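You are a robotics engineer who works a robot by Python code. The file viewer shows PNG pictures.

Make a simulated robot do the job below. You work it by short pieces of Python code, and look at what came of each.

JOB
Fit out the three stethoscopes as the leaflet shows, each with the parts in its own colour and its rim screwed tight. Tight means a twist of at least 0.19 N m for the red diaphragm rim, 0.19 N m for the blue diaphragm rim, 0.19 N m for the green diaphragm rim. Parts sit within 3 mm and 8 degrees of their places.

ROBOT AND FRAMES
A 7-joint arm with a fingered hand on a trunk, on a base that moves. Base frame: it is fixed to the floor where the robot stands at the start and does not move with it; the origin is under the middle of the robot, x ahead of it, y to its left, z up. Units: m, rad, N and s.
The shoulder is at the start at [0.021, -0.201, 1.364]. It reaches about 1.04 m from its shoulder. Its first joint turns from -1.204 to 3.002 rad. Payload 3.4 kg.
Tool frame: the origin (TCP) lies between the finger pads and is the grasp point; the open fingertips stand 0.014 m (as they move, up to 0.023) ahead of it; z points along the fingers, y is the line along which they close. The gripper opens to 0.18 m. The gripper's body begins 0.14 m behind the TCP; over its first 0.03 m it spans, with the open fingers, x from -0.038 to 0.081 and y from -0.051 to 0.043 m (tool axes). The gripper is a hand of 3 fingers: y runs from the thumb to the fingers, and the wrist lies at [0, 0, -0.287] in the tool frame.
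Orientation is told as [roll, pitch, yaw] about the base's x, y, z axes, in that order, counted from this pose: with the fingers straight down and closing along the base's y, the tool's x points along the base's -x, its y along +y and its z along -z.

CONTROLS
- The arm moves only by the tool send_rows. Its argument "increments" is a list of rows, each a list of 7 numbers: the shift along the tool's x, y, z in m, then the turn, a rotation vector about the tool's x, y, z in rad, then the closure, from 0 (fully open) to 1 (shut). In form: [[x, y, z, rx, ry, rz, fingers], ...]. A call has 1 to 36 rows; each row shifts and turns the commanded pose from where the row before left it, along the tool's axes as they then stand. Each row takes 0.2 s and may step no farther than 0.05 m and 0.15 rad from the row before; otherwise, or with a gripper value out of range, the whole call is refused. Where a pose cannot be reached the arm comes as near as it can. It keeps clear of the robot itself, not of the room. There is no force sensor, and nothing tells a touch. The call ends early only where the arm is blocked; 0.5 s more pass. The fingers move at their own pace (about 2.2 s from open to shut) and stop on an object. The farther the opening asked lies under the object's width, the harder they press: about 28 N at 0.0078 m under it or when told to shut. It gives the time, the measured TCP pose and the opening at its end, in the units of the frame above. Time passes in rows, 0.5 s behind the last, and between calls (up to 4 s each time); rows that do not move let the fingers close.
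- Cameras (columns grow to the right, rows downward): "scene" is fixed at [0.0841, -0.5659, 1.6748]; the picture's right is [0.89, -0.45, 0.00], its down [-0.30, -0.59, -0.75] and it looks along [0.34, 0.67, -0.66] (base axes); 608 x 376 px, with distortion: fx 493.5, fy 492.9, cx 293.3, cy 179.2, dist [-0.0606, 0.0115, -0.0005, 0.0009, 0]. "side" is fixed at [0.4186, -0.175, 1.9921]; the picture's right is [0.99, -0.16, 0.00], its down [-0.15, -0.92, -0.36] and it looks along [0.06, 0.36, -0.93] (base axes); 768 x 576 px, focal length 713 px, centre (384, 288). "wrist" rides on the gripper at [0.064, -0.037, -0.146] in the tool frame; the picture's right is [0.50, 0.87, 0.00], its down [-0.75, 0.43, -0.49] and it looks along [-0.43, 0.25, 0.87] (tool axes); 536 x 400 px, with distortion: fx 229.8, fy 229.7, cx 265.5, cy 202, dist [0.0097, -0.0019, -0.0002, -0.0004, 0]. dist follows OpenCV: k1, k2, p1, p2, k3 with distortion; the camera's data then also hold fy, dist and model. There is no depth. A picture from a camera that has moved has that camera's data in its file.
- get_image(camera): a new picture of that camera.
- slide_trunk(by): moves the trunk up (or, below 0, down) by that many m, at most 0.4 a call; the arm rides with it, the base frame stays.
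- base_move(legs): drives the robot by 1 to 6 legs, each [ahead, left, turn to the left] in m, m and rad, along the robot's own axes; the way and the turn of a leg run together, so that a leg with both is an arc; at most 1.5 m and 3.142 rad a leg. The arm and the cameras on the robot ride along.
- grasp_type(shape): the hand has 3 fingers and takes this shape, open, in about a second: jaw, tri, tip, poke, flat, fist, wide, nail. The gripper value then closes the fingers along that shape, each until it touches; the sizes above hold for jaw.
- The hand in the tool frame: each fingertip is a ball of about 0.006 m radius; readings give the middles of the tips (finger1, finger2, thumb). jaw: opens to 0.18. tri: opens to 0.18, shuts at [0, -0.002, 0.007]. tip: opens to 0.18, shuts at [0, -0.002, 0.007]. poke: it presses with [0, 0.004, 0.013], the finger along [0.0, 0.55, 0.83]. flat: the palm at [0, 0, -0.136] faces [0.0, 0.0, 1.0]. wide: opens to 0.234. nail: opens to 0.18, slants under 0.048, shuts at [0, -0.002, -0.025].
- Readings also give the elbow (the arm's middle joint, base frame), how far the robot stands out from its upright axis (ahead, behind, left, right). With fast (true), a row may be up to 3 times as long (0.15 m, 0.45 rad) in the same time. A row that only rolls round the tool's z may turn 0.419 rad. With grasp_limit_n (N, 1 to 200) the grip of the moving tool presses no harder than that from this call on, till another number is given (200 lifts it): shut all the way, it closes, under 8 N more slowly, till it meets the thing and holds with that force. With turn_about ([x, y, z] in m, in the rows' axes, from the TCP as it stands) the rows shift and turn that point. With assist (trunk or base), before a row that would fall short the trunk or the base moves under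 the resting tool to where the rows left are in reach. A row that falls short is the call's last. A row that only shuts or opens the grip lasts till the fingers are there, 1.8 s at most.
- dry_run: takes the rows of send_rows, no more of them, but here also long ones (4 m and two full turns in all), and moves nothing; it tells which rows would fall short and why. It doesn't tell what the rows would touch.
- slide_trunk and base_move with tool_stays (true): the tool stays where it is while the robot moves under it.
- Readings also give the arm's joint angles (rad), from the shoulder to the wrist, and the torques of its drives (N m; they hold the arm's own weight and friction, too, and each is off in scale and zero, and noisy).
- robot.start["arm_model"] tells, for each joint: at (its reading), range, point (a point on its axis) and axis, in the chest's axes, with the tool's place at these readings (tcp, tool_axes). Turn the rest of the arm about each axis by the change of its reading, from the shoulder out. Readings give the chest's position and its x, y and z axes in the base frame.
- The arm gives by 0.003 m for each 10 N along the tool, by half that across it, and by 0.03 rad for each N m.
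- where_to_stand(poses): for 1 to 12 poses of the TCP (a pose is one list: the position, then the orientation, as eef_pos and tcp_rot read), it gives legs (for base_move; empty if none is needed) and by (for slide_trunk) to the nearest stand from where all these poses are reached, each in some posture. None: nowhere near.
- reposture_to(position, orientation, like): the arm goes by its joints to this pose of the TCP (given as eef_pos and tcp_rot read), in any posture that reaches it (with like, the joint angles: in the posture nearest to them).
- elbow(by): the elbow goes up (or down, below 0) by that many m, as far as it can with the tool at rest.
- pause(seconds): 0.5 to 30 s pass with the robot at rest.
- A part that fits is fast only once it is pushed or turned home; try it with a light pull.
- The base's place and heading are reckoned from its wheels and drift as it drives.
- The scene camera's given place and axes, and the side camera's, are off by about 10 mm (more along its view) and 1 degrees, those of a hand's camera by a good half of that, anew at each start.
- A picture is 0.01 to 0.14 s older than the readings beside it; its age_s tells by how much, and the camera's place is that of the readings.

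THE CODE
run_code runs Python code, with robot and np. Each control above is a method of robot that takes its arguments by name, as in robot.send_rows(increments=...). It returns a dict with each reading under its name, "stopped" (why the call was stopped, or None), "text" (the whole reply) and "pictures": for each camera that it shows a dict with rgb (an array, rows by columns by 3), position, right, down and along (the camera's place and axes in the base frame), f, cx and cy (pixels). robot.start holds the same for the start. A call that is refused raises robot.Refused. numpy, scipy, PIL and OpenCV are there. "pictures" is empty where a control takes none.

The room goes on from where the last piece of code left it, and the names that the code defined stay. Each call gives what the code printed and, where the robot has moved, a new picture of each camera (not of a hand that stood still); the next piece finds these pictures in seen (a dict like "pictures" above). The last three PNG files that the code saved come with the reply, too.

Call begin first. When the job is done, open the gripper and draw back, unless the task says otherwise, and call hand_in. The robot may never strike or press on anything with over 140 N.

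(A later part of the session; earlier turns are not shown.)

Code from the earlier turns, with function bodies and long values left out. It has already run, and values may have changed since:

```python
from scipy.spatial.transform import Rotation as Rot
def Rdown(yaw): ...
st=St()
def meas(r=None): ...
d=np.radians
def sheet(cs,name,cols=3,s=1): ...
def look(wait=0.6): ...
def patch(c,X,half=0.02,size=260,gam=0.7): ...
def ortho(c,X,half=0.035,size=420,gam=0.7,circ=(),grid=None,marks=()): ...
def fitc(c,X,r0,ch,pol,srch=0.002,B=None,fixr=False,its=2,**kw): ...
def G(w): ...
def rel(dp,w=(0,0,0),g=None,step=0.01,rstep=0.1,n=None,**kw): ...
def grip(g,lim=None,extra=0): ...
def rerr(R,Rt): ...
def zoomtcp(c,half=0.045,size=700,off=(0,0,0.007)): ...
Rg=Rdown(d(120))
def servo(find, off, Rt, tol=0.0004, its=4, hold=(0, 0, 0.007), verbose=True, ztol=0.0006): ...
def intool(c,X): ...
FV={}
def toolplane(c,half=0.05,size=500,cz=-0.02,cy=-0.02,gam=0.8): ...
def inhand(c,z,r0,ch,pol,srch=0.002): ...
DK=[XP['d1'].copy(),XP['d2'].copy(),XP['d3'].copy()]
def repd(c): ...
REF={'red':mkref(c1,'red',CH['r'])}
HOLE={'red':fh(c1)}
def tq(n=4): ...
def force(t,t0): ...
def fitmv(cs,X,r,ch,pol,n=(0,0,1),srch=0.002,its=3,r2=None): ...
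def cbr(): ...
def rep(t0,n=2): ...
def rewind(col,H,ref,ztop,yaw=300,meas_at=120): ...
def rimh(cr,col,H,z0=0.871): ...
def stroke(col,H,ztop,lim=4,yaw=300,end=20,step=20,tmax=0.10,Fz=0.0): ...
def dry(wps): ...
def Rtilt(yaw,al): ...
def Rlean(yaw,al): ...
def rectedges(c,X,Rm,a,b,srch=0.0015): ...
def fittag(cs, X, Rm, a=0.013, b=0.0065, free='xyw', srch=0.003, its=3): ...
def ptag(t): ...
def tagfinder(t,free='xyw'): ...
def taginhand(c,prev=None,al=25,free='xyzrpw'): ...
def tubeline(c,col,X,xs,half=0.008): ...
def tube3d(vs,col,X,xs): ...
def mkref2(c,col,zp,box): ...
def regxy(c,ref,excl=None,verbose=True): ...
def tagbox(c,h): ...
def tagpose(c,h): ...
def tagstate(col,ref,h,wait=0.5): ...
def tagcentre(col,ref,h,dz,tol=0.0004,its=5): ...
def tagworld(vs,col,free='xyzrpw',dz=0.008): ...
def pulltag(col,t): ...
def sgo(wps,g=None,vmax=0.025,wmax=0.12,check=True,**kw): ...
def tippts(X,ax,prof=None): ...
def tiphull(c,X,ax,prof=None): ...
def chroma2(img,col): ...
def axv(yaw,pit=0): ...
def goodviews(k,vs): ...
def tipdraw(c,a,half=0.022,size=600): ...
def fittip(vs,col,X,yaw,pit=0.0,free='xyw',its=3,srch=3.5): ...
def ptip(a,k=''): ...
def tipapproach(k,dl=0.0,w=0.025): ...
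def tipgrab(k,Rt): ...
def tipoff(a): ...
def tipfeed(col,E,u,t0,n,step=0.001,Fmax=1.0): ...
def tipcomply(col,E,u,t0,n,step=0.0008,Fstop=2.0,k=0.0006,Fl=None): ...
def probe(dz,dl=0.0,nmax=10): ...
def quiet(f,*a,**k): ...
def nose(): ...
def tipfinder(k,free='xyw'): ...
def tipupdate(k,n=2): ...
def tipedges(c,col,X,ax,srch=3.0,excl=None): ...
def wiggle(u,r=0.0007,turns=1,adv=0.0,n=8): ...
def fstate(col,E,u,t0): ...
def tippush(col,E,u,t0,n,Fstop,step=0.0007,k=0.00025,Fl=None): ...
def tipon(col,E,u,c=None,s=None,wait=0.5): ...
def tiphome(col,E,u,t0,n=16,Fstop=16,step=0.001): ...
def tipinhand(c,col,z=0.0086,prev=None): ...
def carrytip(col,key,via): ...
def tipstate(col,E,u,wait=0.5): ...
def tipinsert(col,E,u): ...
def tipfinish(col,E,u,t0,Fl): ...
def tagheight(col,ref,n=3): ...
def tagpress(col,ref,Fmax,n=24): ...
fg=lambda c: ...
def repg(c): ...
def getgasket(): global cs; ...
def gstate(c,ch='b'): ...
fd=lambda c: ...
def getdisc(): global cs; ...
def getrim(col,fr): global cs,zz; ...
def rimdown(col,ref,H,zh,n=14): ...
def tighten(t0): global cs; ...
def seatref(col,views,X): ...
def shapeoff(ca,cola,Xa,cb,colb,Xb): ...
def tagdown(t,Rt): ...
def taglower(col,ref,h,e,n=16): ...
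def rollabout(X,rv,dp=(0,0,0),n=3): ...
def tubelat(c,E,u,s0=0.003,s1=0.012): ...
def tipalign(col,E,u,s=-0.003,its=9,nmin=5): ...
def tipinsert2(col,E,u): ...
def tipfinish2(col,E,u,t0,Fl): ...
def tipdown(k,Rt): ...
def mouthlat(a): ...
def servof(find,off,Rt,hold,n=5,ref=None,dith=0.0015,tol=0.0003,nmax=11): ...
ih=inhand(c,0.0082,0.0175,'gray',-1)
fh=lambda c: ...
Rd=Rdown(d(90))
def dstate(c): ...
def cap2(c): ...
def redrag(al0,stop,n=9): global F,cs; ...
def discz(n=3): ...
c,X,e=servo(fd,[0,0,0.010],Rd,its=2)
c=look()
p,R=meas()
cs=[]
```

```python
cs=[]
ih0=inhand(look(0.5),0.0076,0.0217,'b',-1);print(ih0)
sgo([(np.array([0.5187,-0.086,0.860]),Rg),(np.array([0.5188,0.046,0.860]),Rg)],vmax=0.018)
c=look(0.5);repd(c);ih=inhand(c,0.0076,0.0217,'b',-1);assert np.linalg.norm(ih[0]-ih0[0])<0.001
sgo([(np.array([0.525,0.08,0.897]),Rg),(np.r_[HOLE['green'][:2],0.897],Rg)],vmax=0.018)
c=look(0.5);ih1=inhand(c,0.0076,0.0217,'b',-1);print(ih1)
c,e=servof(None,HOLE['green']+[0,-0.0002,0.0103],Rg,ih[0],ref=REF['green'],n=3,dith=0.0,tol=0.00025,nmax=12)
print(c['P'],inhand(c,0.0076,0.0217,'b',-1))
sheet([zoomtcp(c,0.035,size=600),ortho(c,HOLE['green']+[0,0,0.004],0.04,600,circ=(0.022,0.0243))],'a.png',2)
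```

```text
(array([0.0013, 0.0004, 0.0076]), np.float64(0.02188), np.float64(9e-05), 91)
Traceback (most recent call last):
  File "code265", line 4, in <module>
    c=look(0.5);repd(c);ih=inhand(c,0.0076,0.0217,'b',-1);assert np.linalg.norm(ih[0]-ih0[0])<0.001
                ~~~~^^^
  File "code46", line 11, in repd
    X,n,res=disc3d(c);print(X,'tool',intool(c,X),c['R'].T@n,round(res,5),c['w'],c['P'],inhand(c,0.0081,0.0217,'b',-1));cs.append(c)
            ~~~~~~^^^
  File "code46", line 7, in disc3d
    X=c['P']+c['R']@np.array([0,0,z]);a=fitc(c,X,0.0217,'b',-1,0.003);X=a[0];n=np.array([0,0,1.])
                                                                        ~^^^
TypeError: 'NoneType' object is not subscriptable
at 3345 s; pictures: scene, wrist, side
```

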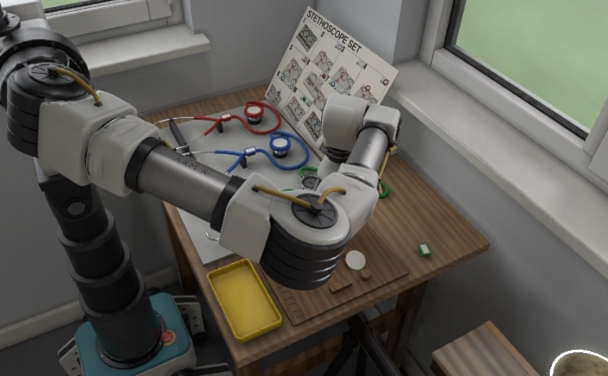

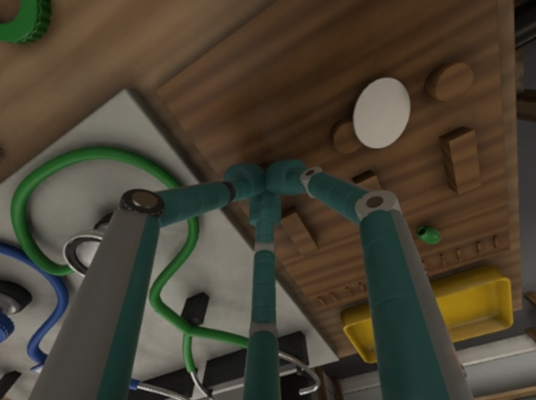

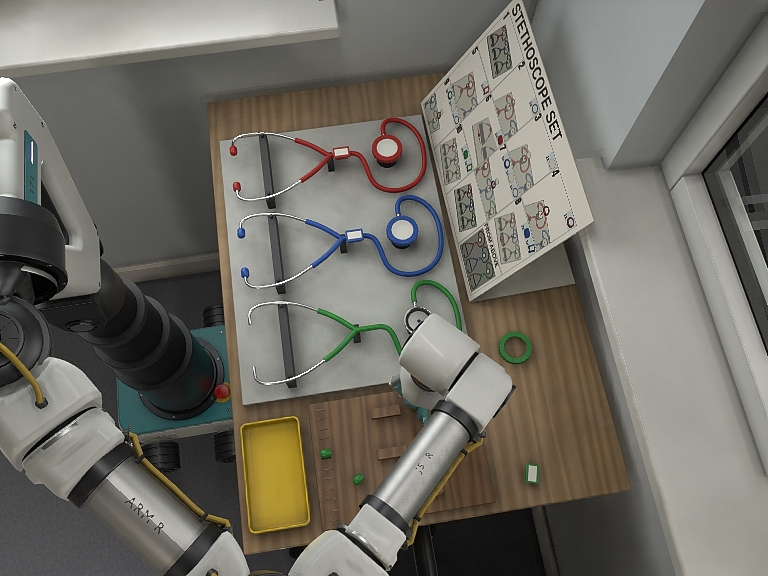

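```python
rel([0,0,0.02],step=0.005);grip(G(0.07),lim=5)
P0=np.array([0.519,-0.04,0.875]);lv=[]
sgo([(P0+[0,0,0.01],Rg)])
for yw in(120,200,280):
    sgo([(P0,Rdown(d(yw)))],wmax=0.14);lv.append(look())
sheet([ortho(x,[0.519,-0.035,0.838],0.05,550,grid=0.01) for x in lv],'a.png',3)
for k,c in FV.items():
    if k[0] in('nail','tri'): print(k,c['w'],c['tips'].round(4).tolist())
sheet([toolplane(FV[s,w],0.06,550) for w,s in((0.10,'nail'),(0.043,'nail'),(0.016,'nail'))],'b.png',3)
```

```text
('tri', 0.1) 0.1007 [[0.049, 0.0281, 0.0083], [-0.0489, 0.0285, 0.0083], [0.0007, -0.0578, 0.0072]]
('tri', 0.043) 0.0429 [[0.0235, 0.014, 0.0073], [-0.0243, 0.0136, 0.0068], [0.0011, -0.0279, 0.0073]]
('tri', 0.016) 0.0146 [[0.0128, 0.0075, 0.0079], [-0.0128, 0.0069, 0.0084], [0.0003, -0.0138, 0.0087]]
('nail', 0.1) 0.1008 [[0.0488, 0.0281, 0.0081], [-0.0483, 0.0283, 0.0069], [0.0002, -0.0571, 0.0075]]
('nail', 0.043) 0.043 [[0.0234, 0.0135, -0.0252], [-0.0244, 0.0139, -0.0255], [-0.0002, -0.0286, -0.0255]]
('nail', 0.016) 0.0163 [[0.0128, 0.0063, -0.0252], [-0.0124, 0.0068, -0.0254], [0.0005, -0.0137, -0.0258]]
at 3359 s; pictures: scene, wrist, side, a.png, b.png
```

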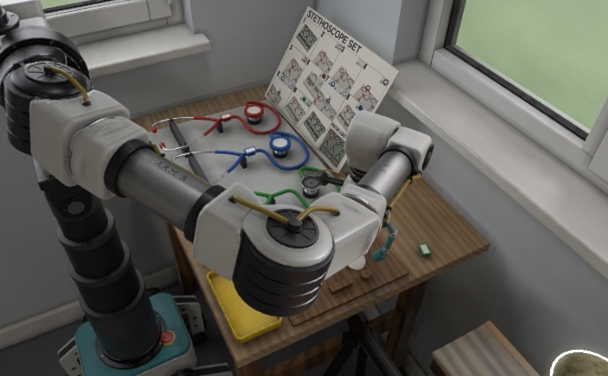

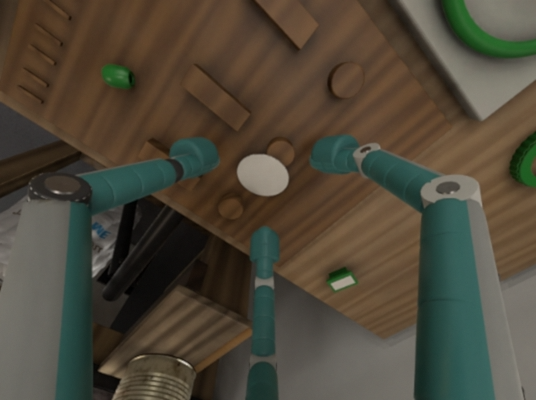

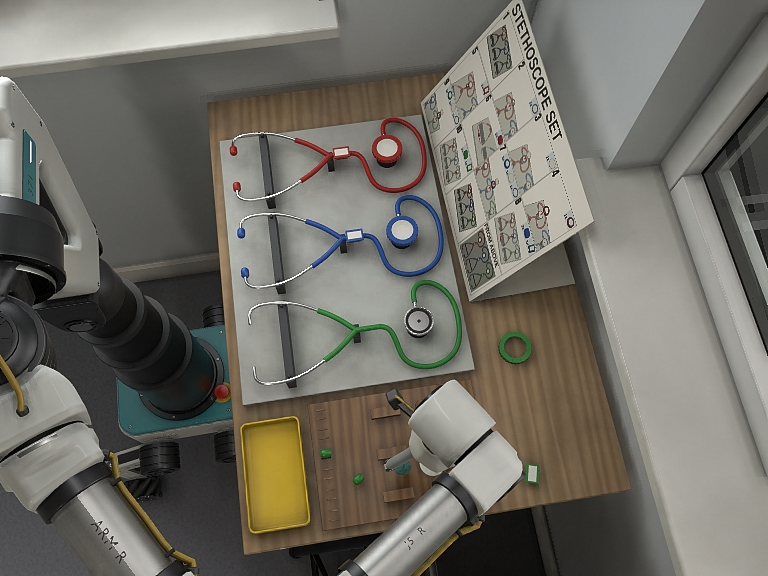

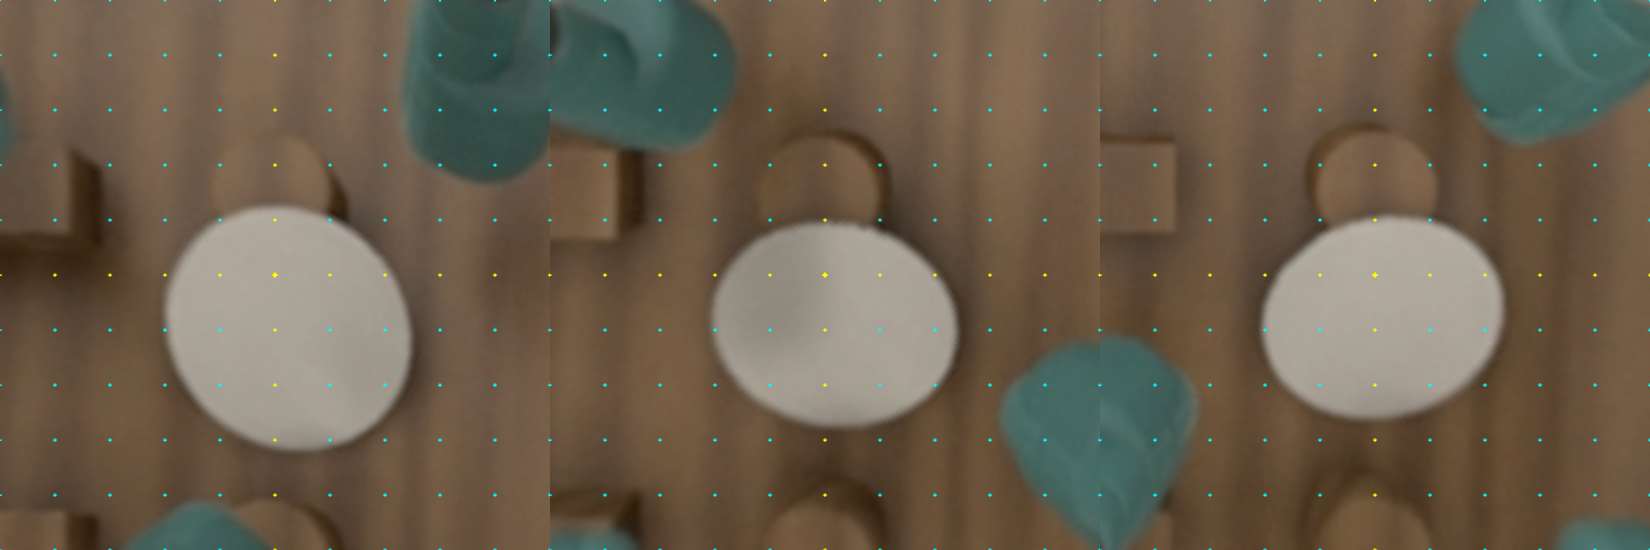

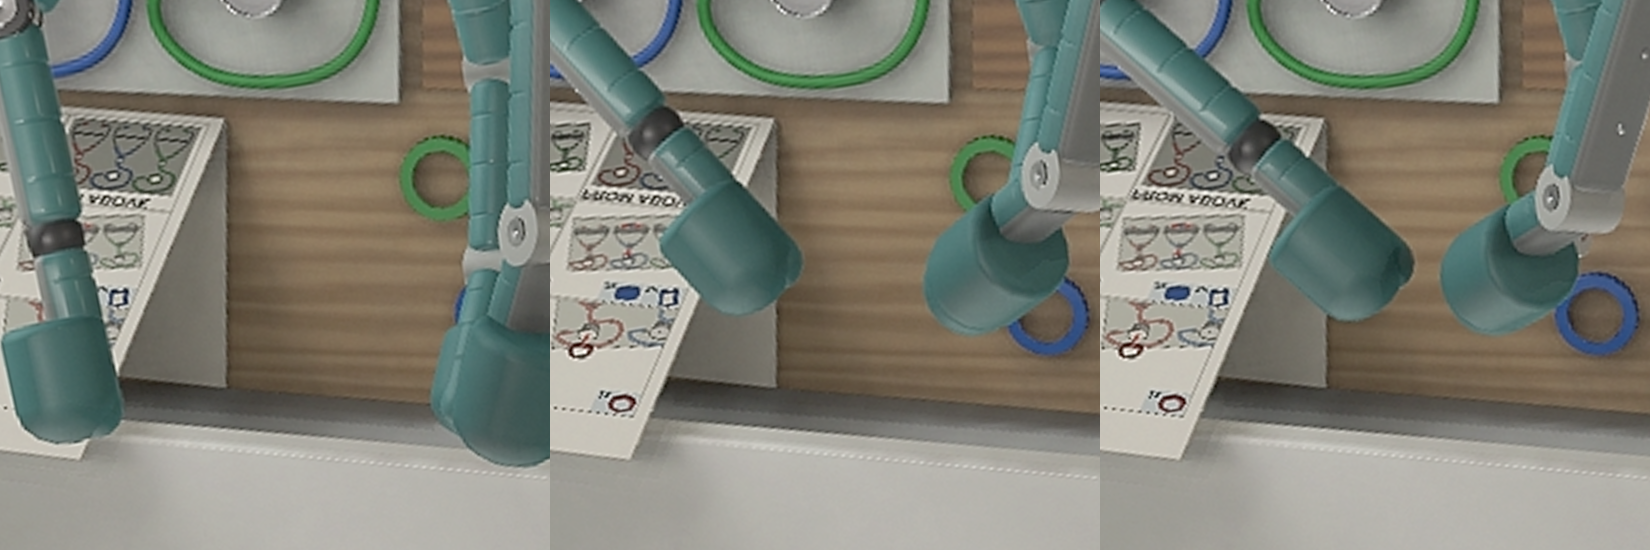

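```python
L_=fitmv(lv,[0.5208,-0.0435,0.837],0.0219,'b',-1,n=[0.03,-0.32,0.95],srch=0.004,its=4);print(L_,np.degrees(np.arccos(L_[1][2])),np.degrees(np.arctan2(L_[1][1],L_[1][0])))
POST=np.array([0.5187,-0.0197,0.8405])
v=(L_[0]-POST)[:2];print('dist',np.linalg.norm(v),np.degrees(np.arctan2(v[1],v[0])))
an=np.degrees(np.arctan2(v[1],v[0]));dd_=axv(d(an))
Rq=Rot.from_rotvec(np.cross([0,0,1.],-dd_)*d(8)).as_matrix()@Rdown(d(an+150))
c=look(0.5)
Tq=POST+dd_*0.008;Pq=np.r_[Tq[:2],0.852]+[0,0,0.0065]-Rq@c['tips'][1]
sgo([(P0+[0,0,0.01],Rdown(d(170))),(Pq+[0,0,0.012],Rq),(Pq,Rq)],vmax=0.015,wmax=0.14)
Dn=[L_[0],L_[1]];cs=[]
for i in range(4):
    dstate(look(0.5));rel([0,0,0.0012*(-1)**i])
c=look();dstate(c)
sheet([ortho(x,POST,0.02,550,circ=(0.0108,),grid=0.005,gam=0.55) for x in lv[1:]]+[patch(c,POST+dd_*0.012,0.04,550)],'a.png',3)
```

```text
(array([ 0.5207, -0.0449,  0.8358]), array([ 0.0348, -0.2632,  0.9641]), np.float64(0.0001963204377742854), 329) 15.396918886119058 -82.47184252989985
dist 0.025248092805738143 -85.47017933860427
   cap along 9.5 z 0.8509 | disc along 24.7 lat -0.4 z 0.8364 tilt 18.9
   cap along 10.4 z 0.8519 | disc along 25.7 lat -0.9 z 0.8367 tilt 18.7
   cap along 9.2 z 0.8509 | disc along 24.9 lat -0.0 z 0.8371 tilt 17.5
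   cap along 9.8 z 0.8502 | disc along 25.5 lat -0.3 z 0.8358 tilt 17.9
   cap along 8.8 z 0.8501 | disc along 25.4 lat -0.0 z 0.8360 tilt 19.5
at 3374 s; pictures: scene, wrist, side, a.png
```

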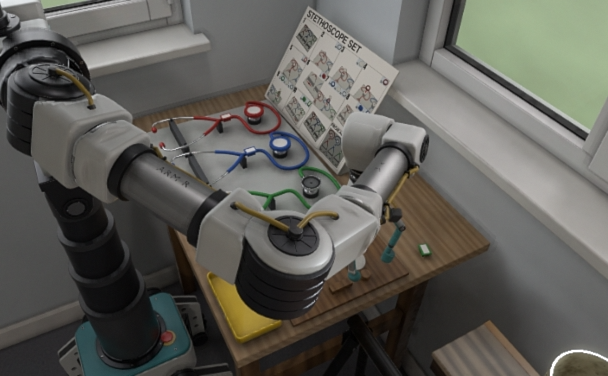

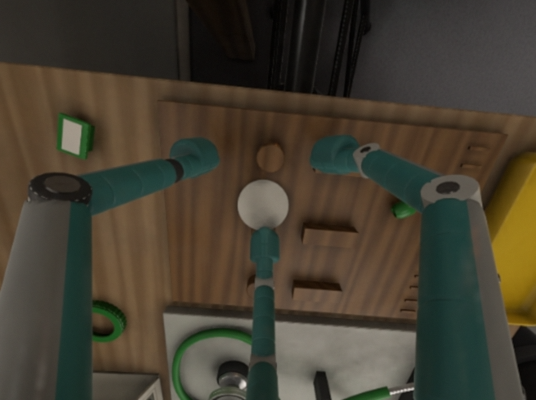

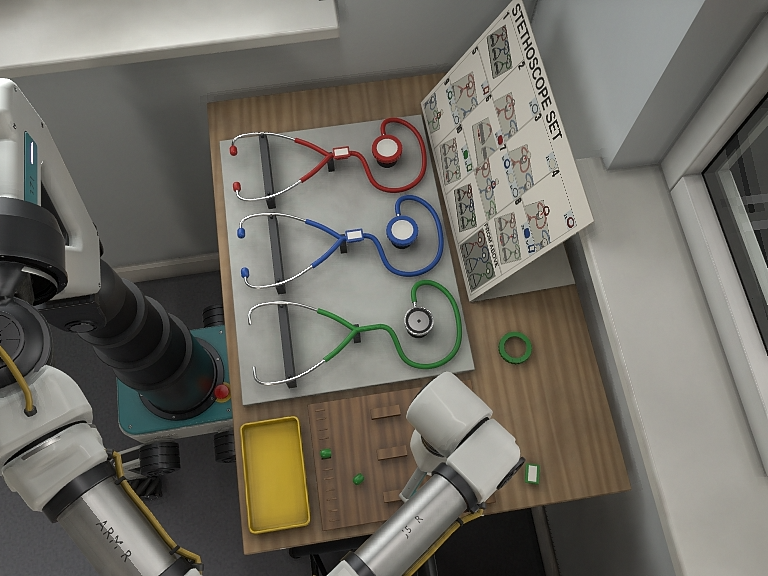

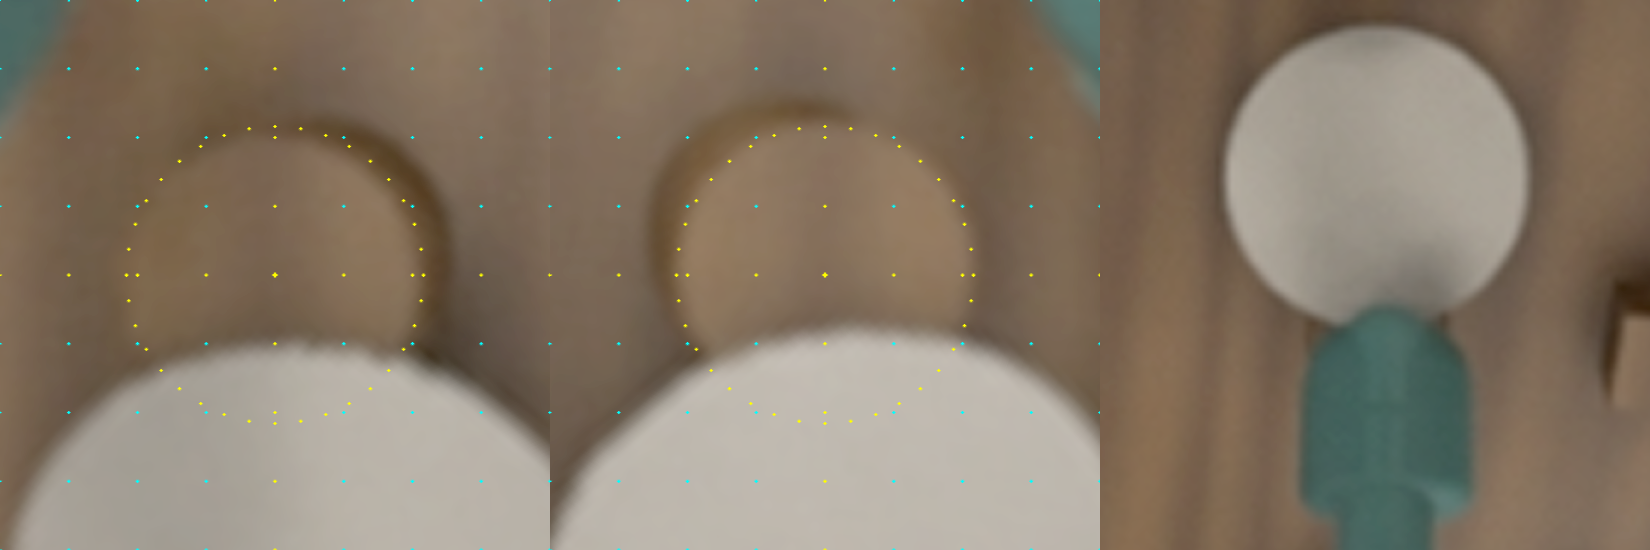

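```python
gap=np.mean([ (fitmv([x],Dn[0],0.0219,'b',-1,n=Dn[1])[0]-cap2(x)) for x in cs],0);print(gap@dd_,gap@np.array([-dd_[1],dd_[0],0]))
ll=np.array([-dd_[1],dd_[0],0])
rel(dd_*(gap@dd_-0.0175)+ll*(gap@ll)+[0,0,-0.004],step=0.002)
t0=tq(3);cs=[]
for i in range(12):
    rel([0,0,-0.0006]);F=force(tq(2),t0);print('F',F.round(1),end='');dstate(look(0))
    if F[2]>1.0: break
sheet([patch(x,POST+dd_*0.012,0.04,440) for x in (cs[0],cs[len(cs)//2],cs[-2],cs[-1])],'a.png',4)
```

```text
0.015664256891202676 0.001251940049194064
F [ 0.  -0.  -0.1]   cap along 6.6 z 0.8463 | disc along 25.6 lat -0.2 z 0.8365 tilt 19.2
F [-0.2 -0.2  0.5]   cap along 6.3 z 0.8458 | disc along 25.0 lat -0.7 z 0.8367 tilt 20.1
F [ 0.1  0.2 -0.3]   cap along 6.9 z 0.8446 | disc along 25.4 lat 0.4 z 0.8358 tilt 19.4
F [-0.1  0.1  0.3]   cap along 7.0 z 0.8445 | disc along 25.2 lat -0.3 z 0.8366 tilt 19.7
F [ 0.1  0.1 -0.2]   cap along 6.3 z 0.8431 | disc along 24.3 lat -0.1 z 0.8357 tilt 19.9
F [ 0.  -0.  -0.2]   cap along 6.3 z 0.8431 | disc along 24.4 lat -0.1 z 0.8358 tilt 20.4
F [ 0.1  0.  -0.1]   cap along 8.6 z 0.8421 | disc along 26.8 lat 0.4 z 0.8396 tilt 5.7
F [0.  0.  0.1]   cap along 7.8 z 0.8423 | disc along 26.1 lat 0.5 z 0.8415 tilt 1.1
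F [ 0.   0.1 -0.1]   cap along 7.8 z 0.8423 | disc along 26.2 lat 0.5 z 0.8415 tilt 1.1
F [-0.2  0.7  1.7]   cap along 8.8 z 0.8414 | disc along 26.6 lat -0.2 z 0.8404 tilt 0.9
at 3392 s; pictures: scene, wrist, side, a.png
```

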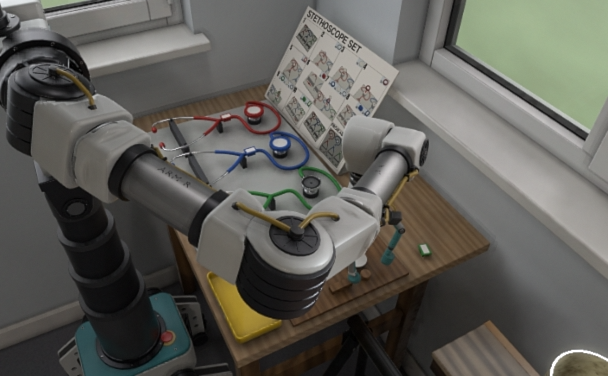

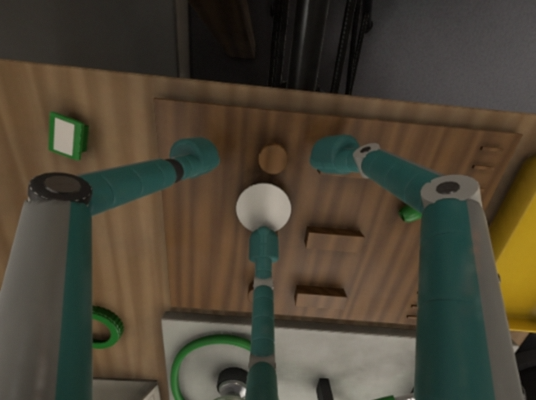

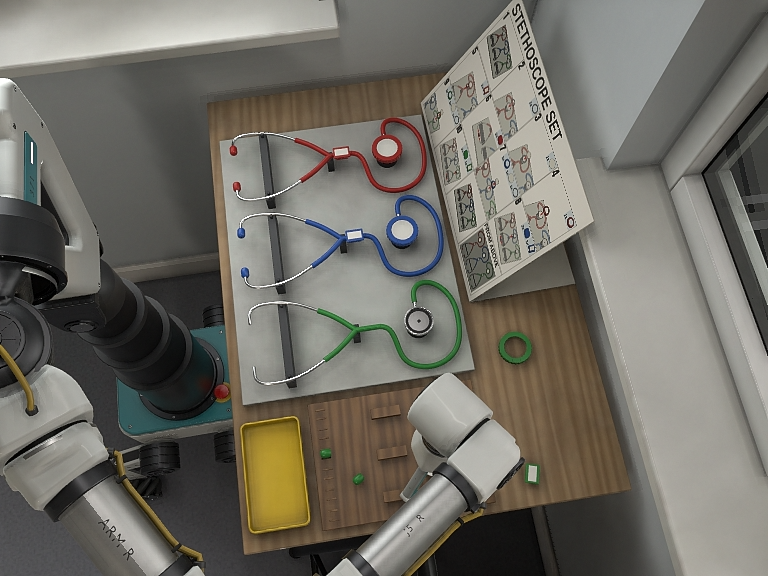

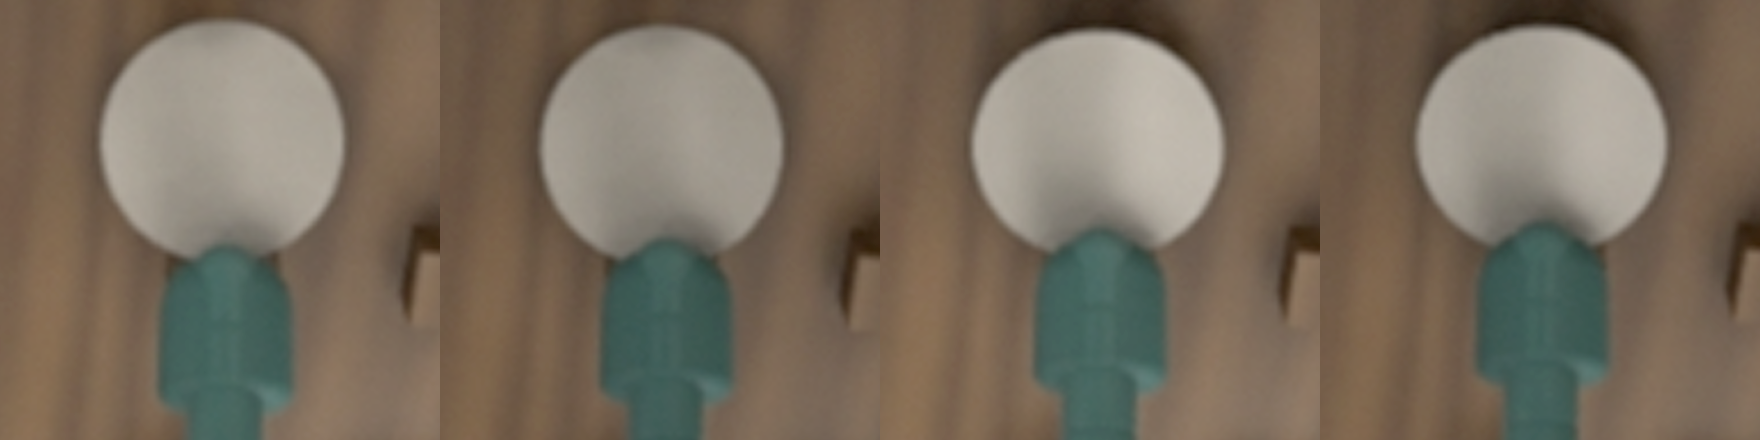

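```python
def drag(stop,n=10,gmax=0.0199,step=0.0012):
    global F
    for i in range(n):
        dz=float(np.clip((F[2]-2.0)/5000,-0.0003,0.0003))
        rel(-dd_*step+[0,0,dz],n=2);F=force(tq(2),t0);print('F',F.round(1),end='');c=look(0);dstate(c)
        gap=(Dn[0]-cap2(c))@dd_;print('      gap %.1f'%(gap*1e3))
        if (Dn[0]-POST)@dd_<stop or gap>gmax or (cap2(c)-POST)@dd_<-0.0075: break
cs=[];drag(0.002)
sheet([patch(x,POST+dd_*0.012,0.04,440) for x in (cs[0],cs[len(cs)//2],cs[-1])],'a.png',3)
```

```text
F [ 0.1 -0.2  3. ]   cap along 5.5 z 0.8420 | disc along 24.3 lat 0.4 z 0.8412 tilt 0.9
      gap 18.8
F [-0.2 -0.   1.6]   cap along 3.0 z 0.8412 | disc along 22.2 lat 0.7 z 0.8407 tilt 0.6
      gap 19.2
F [-0.1  0.1  3.3]   cap along 4.5 z 0.8416 | disc along 23.3 lat 0.2 z 0.8412 tilt 0.5
      gap 18.8
F [-0.4 -0.2  2.5]   cap along 0.8 z 0.8410 | disc along 20.4 lat 0.5 z 0.8405 tilt 0.8
      gap 19.6
F [ 0.1 -0.1  2.9]   cap along 2.4 z 0.8416 | disc along 21.0 lat 0.9 z 0.8416 tilt 0.7
      gap 18.6
F [0.  0.  2.1]   cap along -0.3 z 0.8431 | disc along 19.7 lat 0.8 z 0.8418 tilt 1.0
      gap 20.0
at 3403 s; pictures: scene, wrist, side, a.png
```

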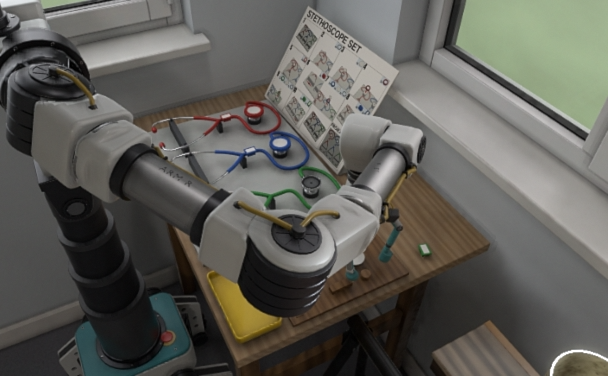

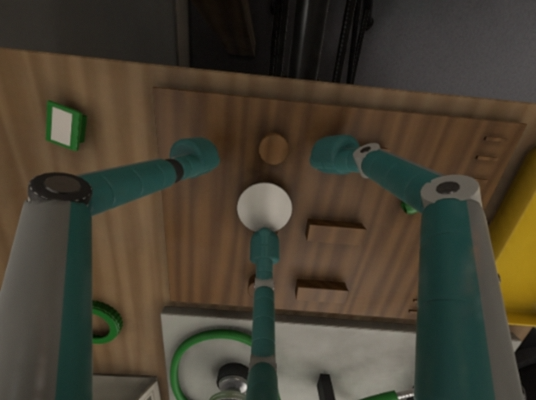

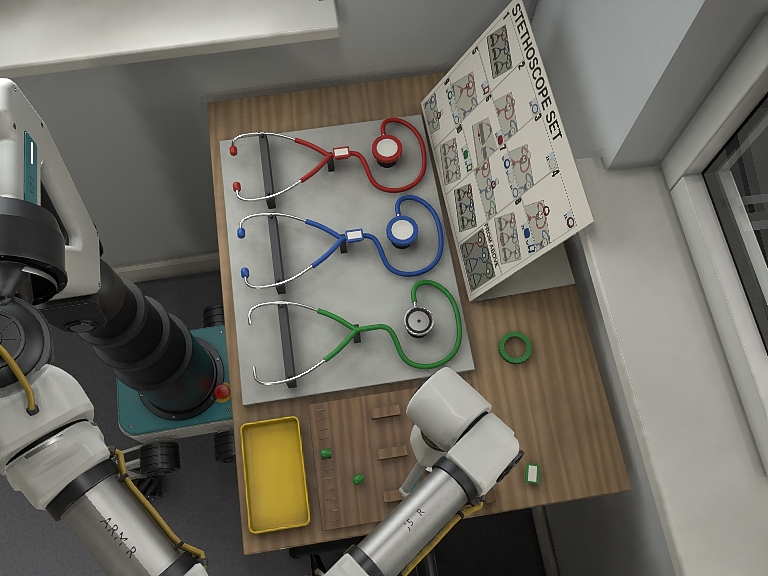

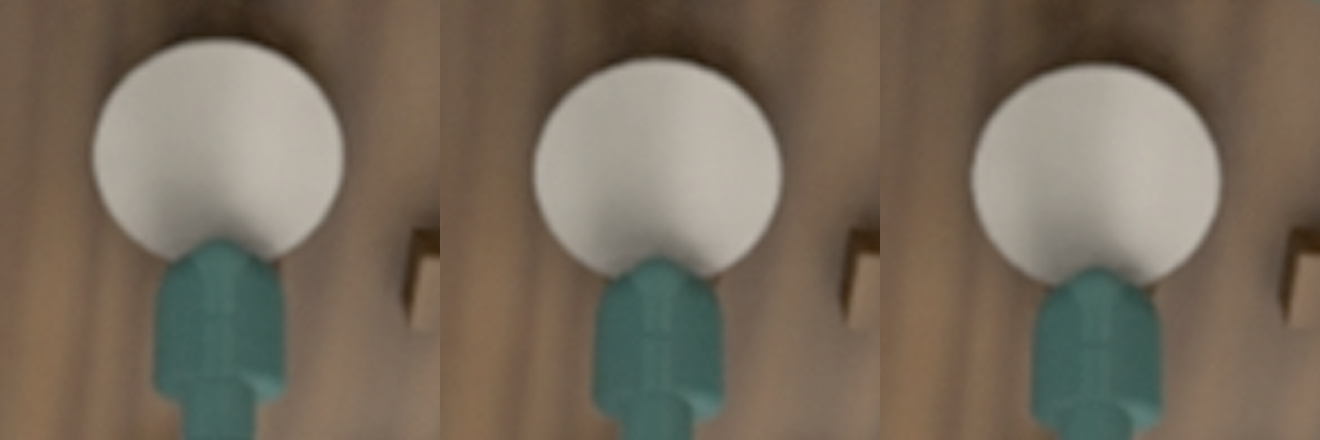

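```python
def redrag2(al0,stop,up=0.009):
    global cs,F,t0
    cs=[]
    rel([0,0,up],step=0.0007);c=look();dstate(c)
    al=[]
    for i in range(3): rel([0,0,0.001*(-1)**i]);c=look(0.5);dstate(c);al.append((cap2(c)-POST)@dd_)
    rel(dd_*(al0-np.mean(al))+ll*((Dn[0]-cap2(c))@ll)*0.7,step=0.002)
    t0=tq(3)
    for i in range(20):
        rel([0,0,-0.0007]);F=force(tq(2),t0);print('down F',F.round(1),end='');dstate(look(0))
        if F[2]>1.0: break
    if Dn[1][2]<np.cos(d(4)): print('NOT FLAT');return
    drag(stop,n=12,step=0.0014)
    sheet([patch(x,POST+dd_*0.008,0.04,440) for x in (cs[0],cs[len(cs)//2],cs[-1])],'a.png',3)
redrag2(0.0065,0.002,up=0.007)
```

```text
cap along 0.1 z 0.8491 | disc along 19.7 lat 0.7 z 0.8376 tilt 19.6
   cap along -0.2 z 0.8495 | disc along 19.4 lat 0.4 z 0.8374 tilt 18.6
   cap along 0.4 z 0.8489 | disc along 19.3 lat 0.5 z 0.8371 tilt 19.9
   cap along 0.1 z 0.8504 | disc along 19.3 lat 1.6 z 0.8379 tilt 21.8
down F [ 0.1  0.2 -0.2]   cap along 7.1 z 0.8492 | disc along 19.8 lat 0.4 z 0.8374 tilt 21.7
down F [0.  0.1 0.2]   cap along 8.2 z 0.8482 | disc along 21.2 lat 1.8 z 0.8375 tilt 22.3
down F [-0.  -0.1  0.1]   cap along 6.9 z 0.8473 | disc along 20.1 lat 2.0 z 0.8368 tilt 21.9
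down F [ 0.   0.1 -0.3]   cap along 5.9 z 0.8466 | disc along 19.2 lat 0.9 z 0.8372 tilt 22.1
down F [-0.   0.1  0.1]   cap along 6.8 z 0.8469 | disc along 19.6 lat 1.4 z 0.8378 tilt 20.8
down F [ 0.1  0.1 -0.2]   cap along 6.5 z 0.8455 | disc along 19.6 lat 0.8 z 0.8380 tilt 22.8
down F [ 0.  -0.1 -0.1]   cap along 6.8 z 0.8434 | disc along 20.3 lat 1.6 z 0.8376 tilt 19.6
down F [-0.   0.  -0.2]   cap along 6.8 z 0.8435 | disc along 20.3 lat 1.6 z 0.8376 tilt 19.6
down F [ 0.   0.  -0.1]   cap along 7.6 z 0.8430 | disc along 20.5 lat 1.1 z 0.8379 tilt 17.0
down F [-0.  -0.1  0. ]   cap along 7.5 z 0.8430 | disc along 20.5 lat 1.1 z 0.8380 tilt 17.0
down F [-0.2  0.   0.5]   cap along 6.3 z 0.8419 | disc along 20.4 lat -0.4 z 0.8410 tilt 1.2
down F [-0.6  0.8  3.7]   cap along 6.7 z 0.8416 | disc along 20.3 lat 0.0 z 0.8408 tilt 1.3
F [-0.3 -0.1  3.1]   cap along 6.2 z 0.8417 | disc along 19.7 lat 0.7 z 0.8404 tilt 1.3
      gap 13.5
F [ 0.1 -0.3  3. ]   cap along 4.0 z 0.8433 | disc along 18.7 lat 0.5 z 0.8411 tilt 1.1
      gap 14.7
F [-0.3 -0.   1.5]   cap along 2.4 z 0.8427 | disc along 17.1 lat -0.2 z 0.8411 tilt 1.0
      gap 14.7
F [-0.2 -0.1  1.3]   cap along 0.5 z 0.8427 | disc along 15.7 lat 0.8 z 0.8416 tilt 1.1
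      gap 15.2
F [-0.1  0.5  1.8]   cap along -0.8 z 0.8404 | disc along 14.4 lat 0.9 z 0.8408 tilt 0.9
      gap 15.2
F [-0.2  0.4  0.9]   cap along -2.6 z 0.8428 | disc along 14.4 lat 0.6 z 0.8414 tilt 0.9
      gap 17.0
F [-0.1 -0.2  2.1]   cap along -3.6 z 0.8416 | disc along 13.5 lat 1.0 z 0.8410 tilt 0.8
      gap 17.1
F [-0.1 -0.3  2.4]   cap along -5.3 z 0.8411 | disc along 11.6 lat 1.1 z 0.8410 tilt 0.7
      gap 16.9
F [ 0.2 -0.3  2.3]   cap along -6.0 z 0.8417 | disc along 11.7 lat 1.4 z 0.8414 tilt 0.8
      gap 17.6
F [ 0.1 -0.4  3.2]   cap along -6.7 z 0.8413 | disc along 11.4 lat 0.4 z 0.8407 tilt 1.1
      gap 18.2
F [-0.1 -0.5  2.9]   cap along -9.7 z 0.8420 | disc along 10.2 lat 1.1 z 0.8412 tilt 0.8
      gap 19.9
at 3450 s; pictures: scene, wrist, side, a.png
```

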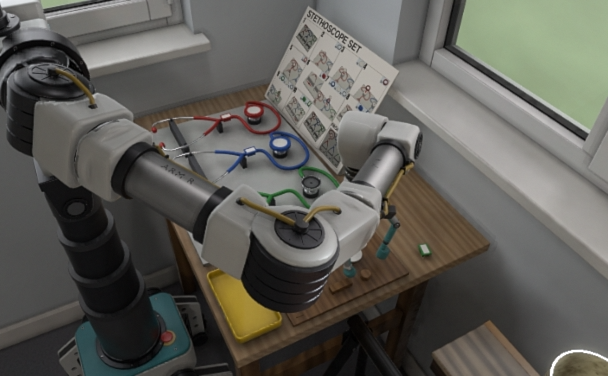

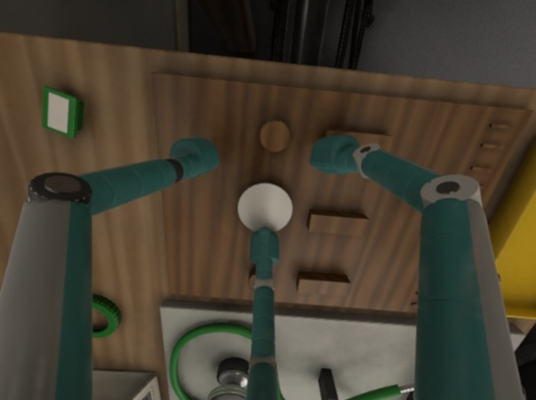

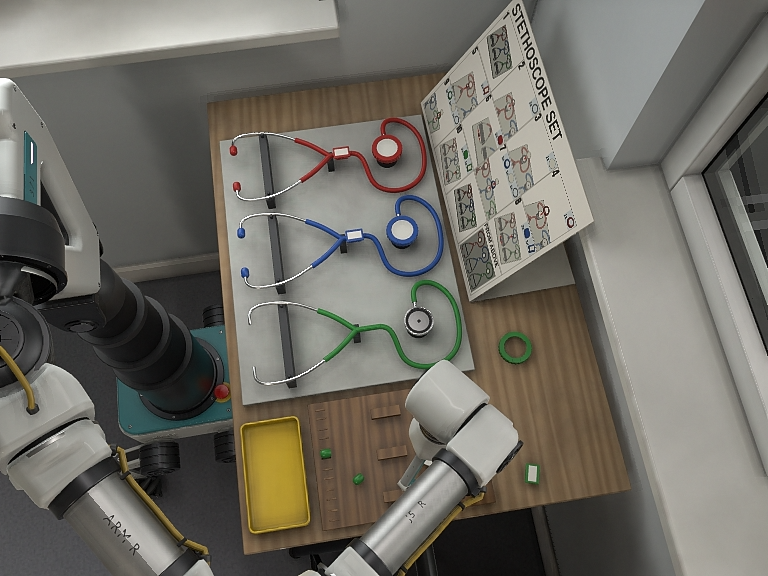

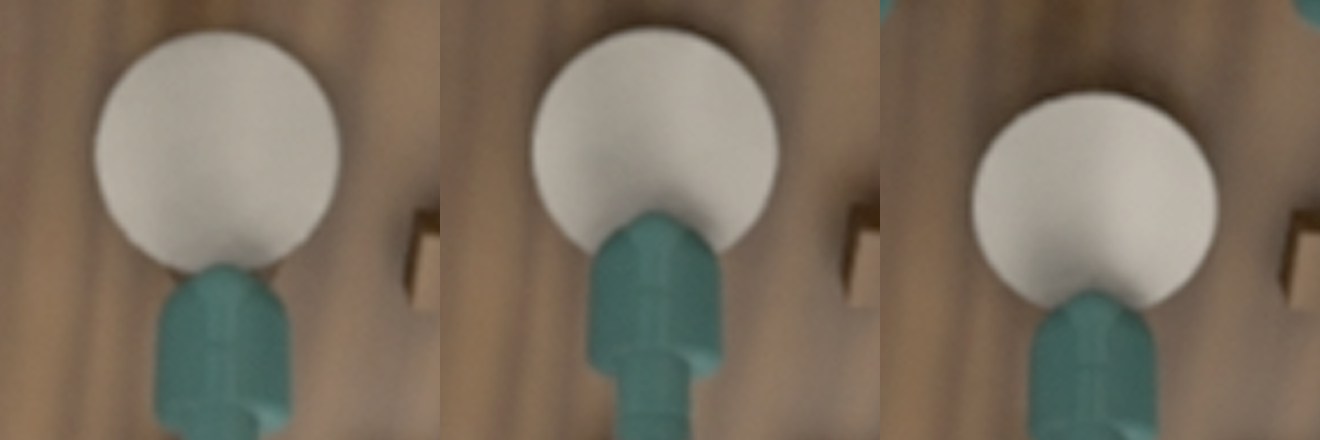

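```python
redrag(0.0065,0.0012,n=12)
```

```text
up F [-0.   0.1 -0.1]   cap along -8.6 z 0.8418 | disc along 10.5 lat 0.7 z 0.8409 tilt 1.1
up F [-0.  -0.1 -0.3]   cap along -8.0 z 0.8431 | disc along 10.6 lat 1.2 z 0.8416 tilt 2.9
   cap along -9.3 z 0.8429 | disc along 10.2 lat 0.3 z 0.8409 tilt 2.7
   cap along 5.8 z 0.8429 | disc along 10.6 lat 0.7 z 0.8408 tilt 3.7
down F [ 0.   0.  -0.1]   cap along 6.3 z 0.8438 | disc along 10.7 lat 0.8 z 0.8420 tilt 11.9
down F [-0.   0.1 -0.3]   cap along 5.9 z 0.8434 | disc along 10.6 lat 1.1 z 0.8421 tilt 3.8
down F [ 0.   0.  -0.3]   cap along 5.5 z 0.8424 | disc along 10.1 lat 1.2 z 0.8414 tilt 2.5
down F [0.1 0.7 1.6]   cap along 6.1 z 0.8425 | disc along 11.6 lat 0.7 z 0.8414 tilt 1.3
F [ 0.  -0.2  1.6]   cap along 5.3 z 0.8417 | disc along 9.7 lat 0.9 z 0.8412 tilt 1.1
F [-0.3 -0.4  3.7]   cap along 2.4 z 0.8414 | disc along 8.3 lat 0.8 z 0.8411 tilt 1.1
F [-0.3  0.   2.6]   cap along 1.1 z 0.8425 | disc along 7.2 lat 0.9 z 0.8410 tilt 1.1
F [-0.1 -0.1  2.9]   cap along 1.9 z 0.8408 | disc along 8.1 lat 1.5 z 0.8405 tilt 0.9
F [0.  0.3 2.1]   cap along -1.0 z 0.8424 | disc along 6.0 lat 0.3 z 0.8410 tilt 1.0
F [-0.1  0.3  1.8]   cap along -1.6 z 0.8416 | disc along 6.4 lat -0.1 z 0.8410 tilt 1.0
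F [-0.  -0.   0.8]   cap along -3.3 z 0.8417 | disc along 3.8 lat 0.5 z 0.8409 tilt 1.3
F [-0.  -0.   2.6]   cap along -4.8 z 0.8407 | disc along 3.3 lat 0.3 z 0.8407 tilt 0.8
F [-0.  -0.1  2.2]   cap along -8.6 z 0.8412 | disc along 0.2 lat 0.3 z 0.8405 tilt 1.0
at 3490 s; pictures: scene, wrist, side, a.png
```

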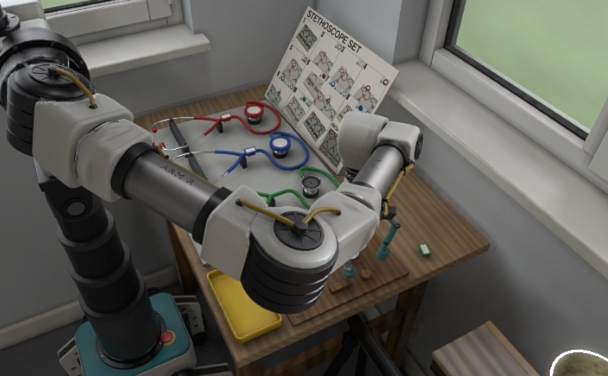

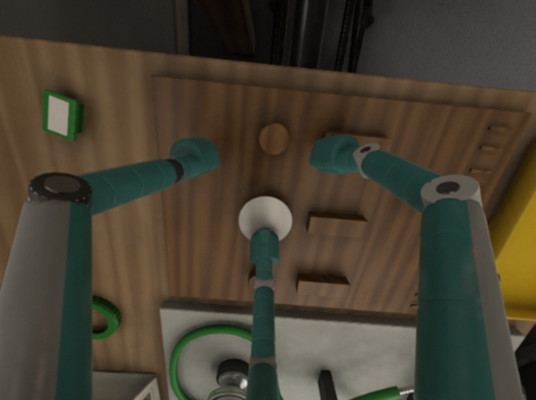

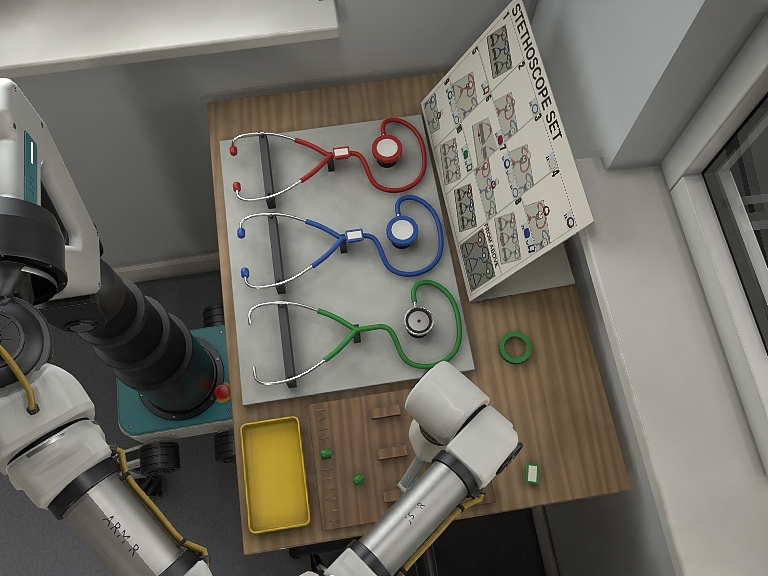

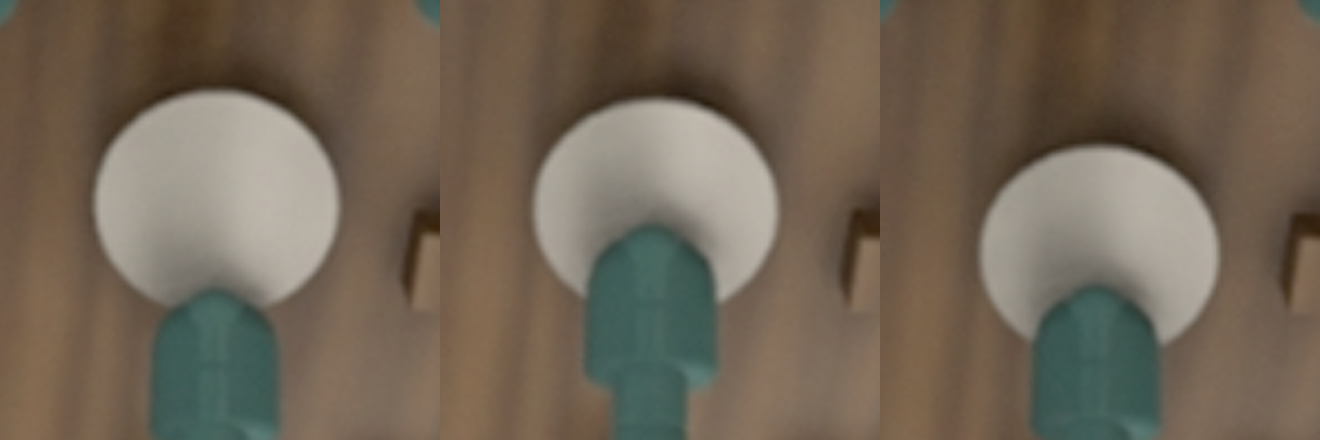

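```python
rel([0,0,0.004],step=0.001);rel([0,0,0.015],step=0.004)
di=1;DK[1]=np.array([0.5187,-0.0200,0.8406])
Rd=Rdown(d(90))
sgo([(DK[di]+[0,0,0.032],Rd)],g=G(0.054),vmax=0.02,wmax=0.1)
c=look();DK[di][:2]=fd(c)[:2];print(DK[di])
c,X,e=servo(fd,[0,0,0.010],Rd,its=2)
rel([e[0],e[1],e[2]-0.011],step=0.003)
fd3=lambda c:fitc(c,np.r_[DK[di][:2],0.8414],0.0219,'b',-1)[0]
c,e=servof(fd3,[0,0,-0.0058],Rd,(0,0,0.007),tol=0.0005,n=5)
def disc3(c,z):
    X=c['P']+c['R']@np.array([0,0,z]);a=fitmv([c],X,0.0219,'b',-1,srch=0.004,its=4)
    print('t %.0f tool mm'%st.r['t'],(intool(c,a[0])*1e3).round(1),'n',(c['R'].T@a[1])[:2].round(3),'res %.2f'%(a[2]*1e3),a[3],'w',c['w'],'P',c['P'],'R',(np.linalg.norm(c['tips'][:,:2],axis=1)*1e3).round(1));cs.append(c);return intool(c,a[0]),a
cs=[];disc3(c,0.0012)
sheet([zoomtcp(c,0.045,600)],'a.png',1)
```

```text
[ 0.5191 -0.0224  0.8406]
servo [ 0.5191 -0.0224  0.8406] err mm [ -0.05  -0.97 -14.61] rot [0.0004 0.0011 0.0048]
servo [ 0.5193 -0.021   0.8406] err mm [ 0.2  -0.74  0.17] rot [-0.0027 -0.0001 -0.0037]
servof err mm [ 0.12  0.36 -3.92] rot [-0.0024 -0.0002 -0.0031] 1
servof err mm [ 0.36 -0.23 -1.96] rot [-0.0026 -0.0001 -0.004 ] 2
servof err mm [-0.7   0.03  0.07] rot [-0.0029 -0.0006 -0.0045] 3
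servof err mm [ 0.45  0.38 -1.3 ] rot [-0.0026 -0.0001 -0.0037] 4
servof err mm [-0.09 -0.06 -0.04] rot [-0.0023 -0.0001 -0.0031] 5
t 3504 tool mm [0.  0.1 1.3] n [ 0.014 -0.008] res 0.00 114 w 0.0544 P [ 0.5194 -0.021   0.8426] R [32.7 33.2 33.8]
at 3504 s; pictures: scene, wrist, side, a.png
```

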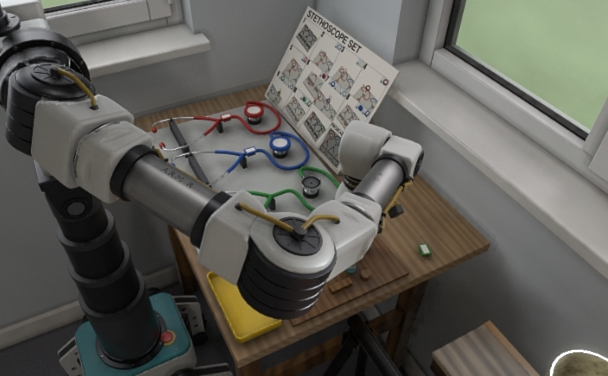

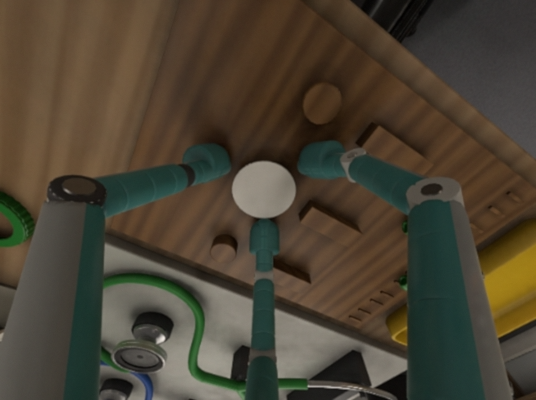

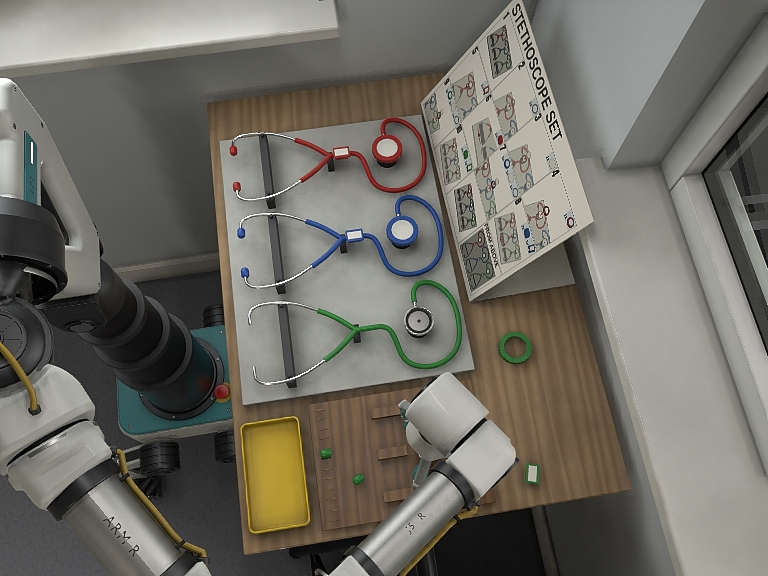

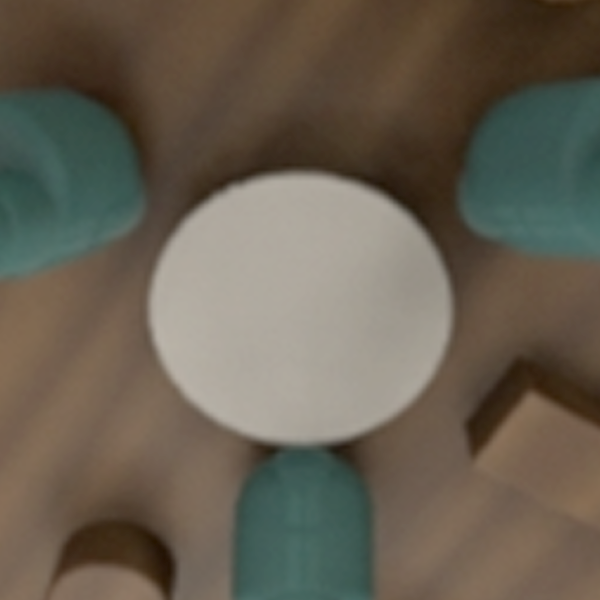

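```python
import inspect
cs=[]
c=look(0.5)
print(c['P'],c['w'],c['tips'])
x=disc3(c,0.0013)
from PIL import Image
Image.fromarray(c['rgb']).resize((1072,800),Image.LANCZOS).save('/tmp/w.png')
```

```text
[ 0.5193 -0.0211  0.8428] 0.0544 [[ 0.0287  0.0156  0.0076]
 [-0.0286  0.0169  0.0074]
 [-0.0002 -0.0338  0.0072]]
t 3505 tool mm [0.1 0.1 1.3] n [ 0.014 -0.005] res 0.01 114 w 0.0544 P [ 0.5193 -0.0211  0.8428] R [32.7 33.2 33.8]
at 3505 s; pictures: scene, wrist, side, w.png
```

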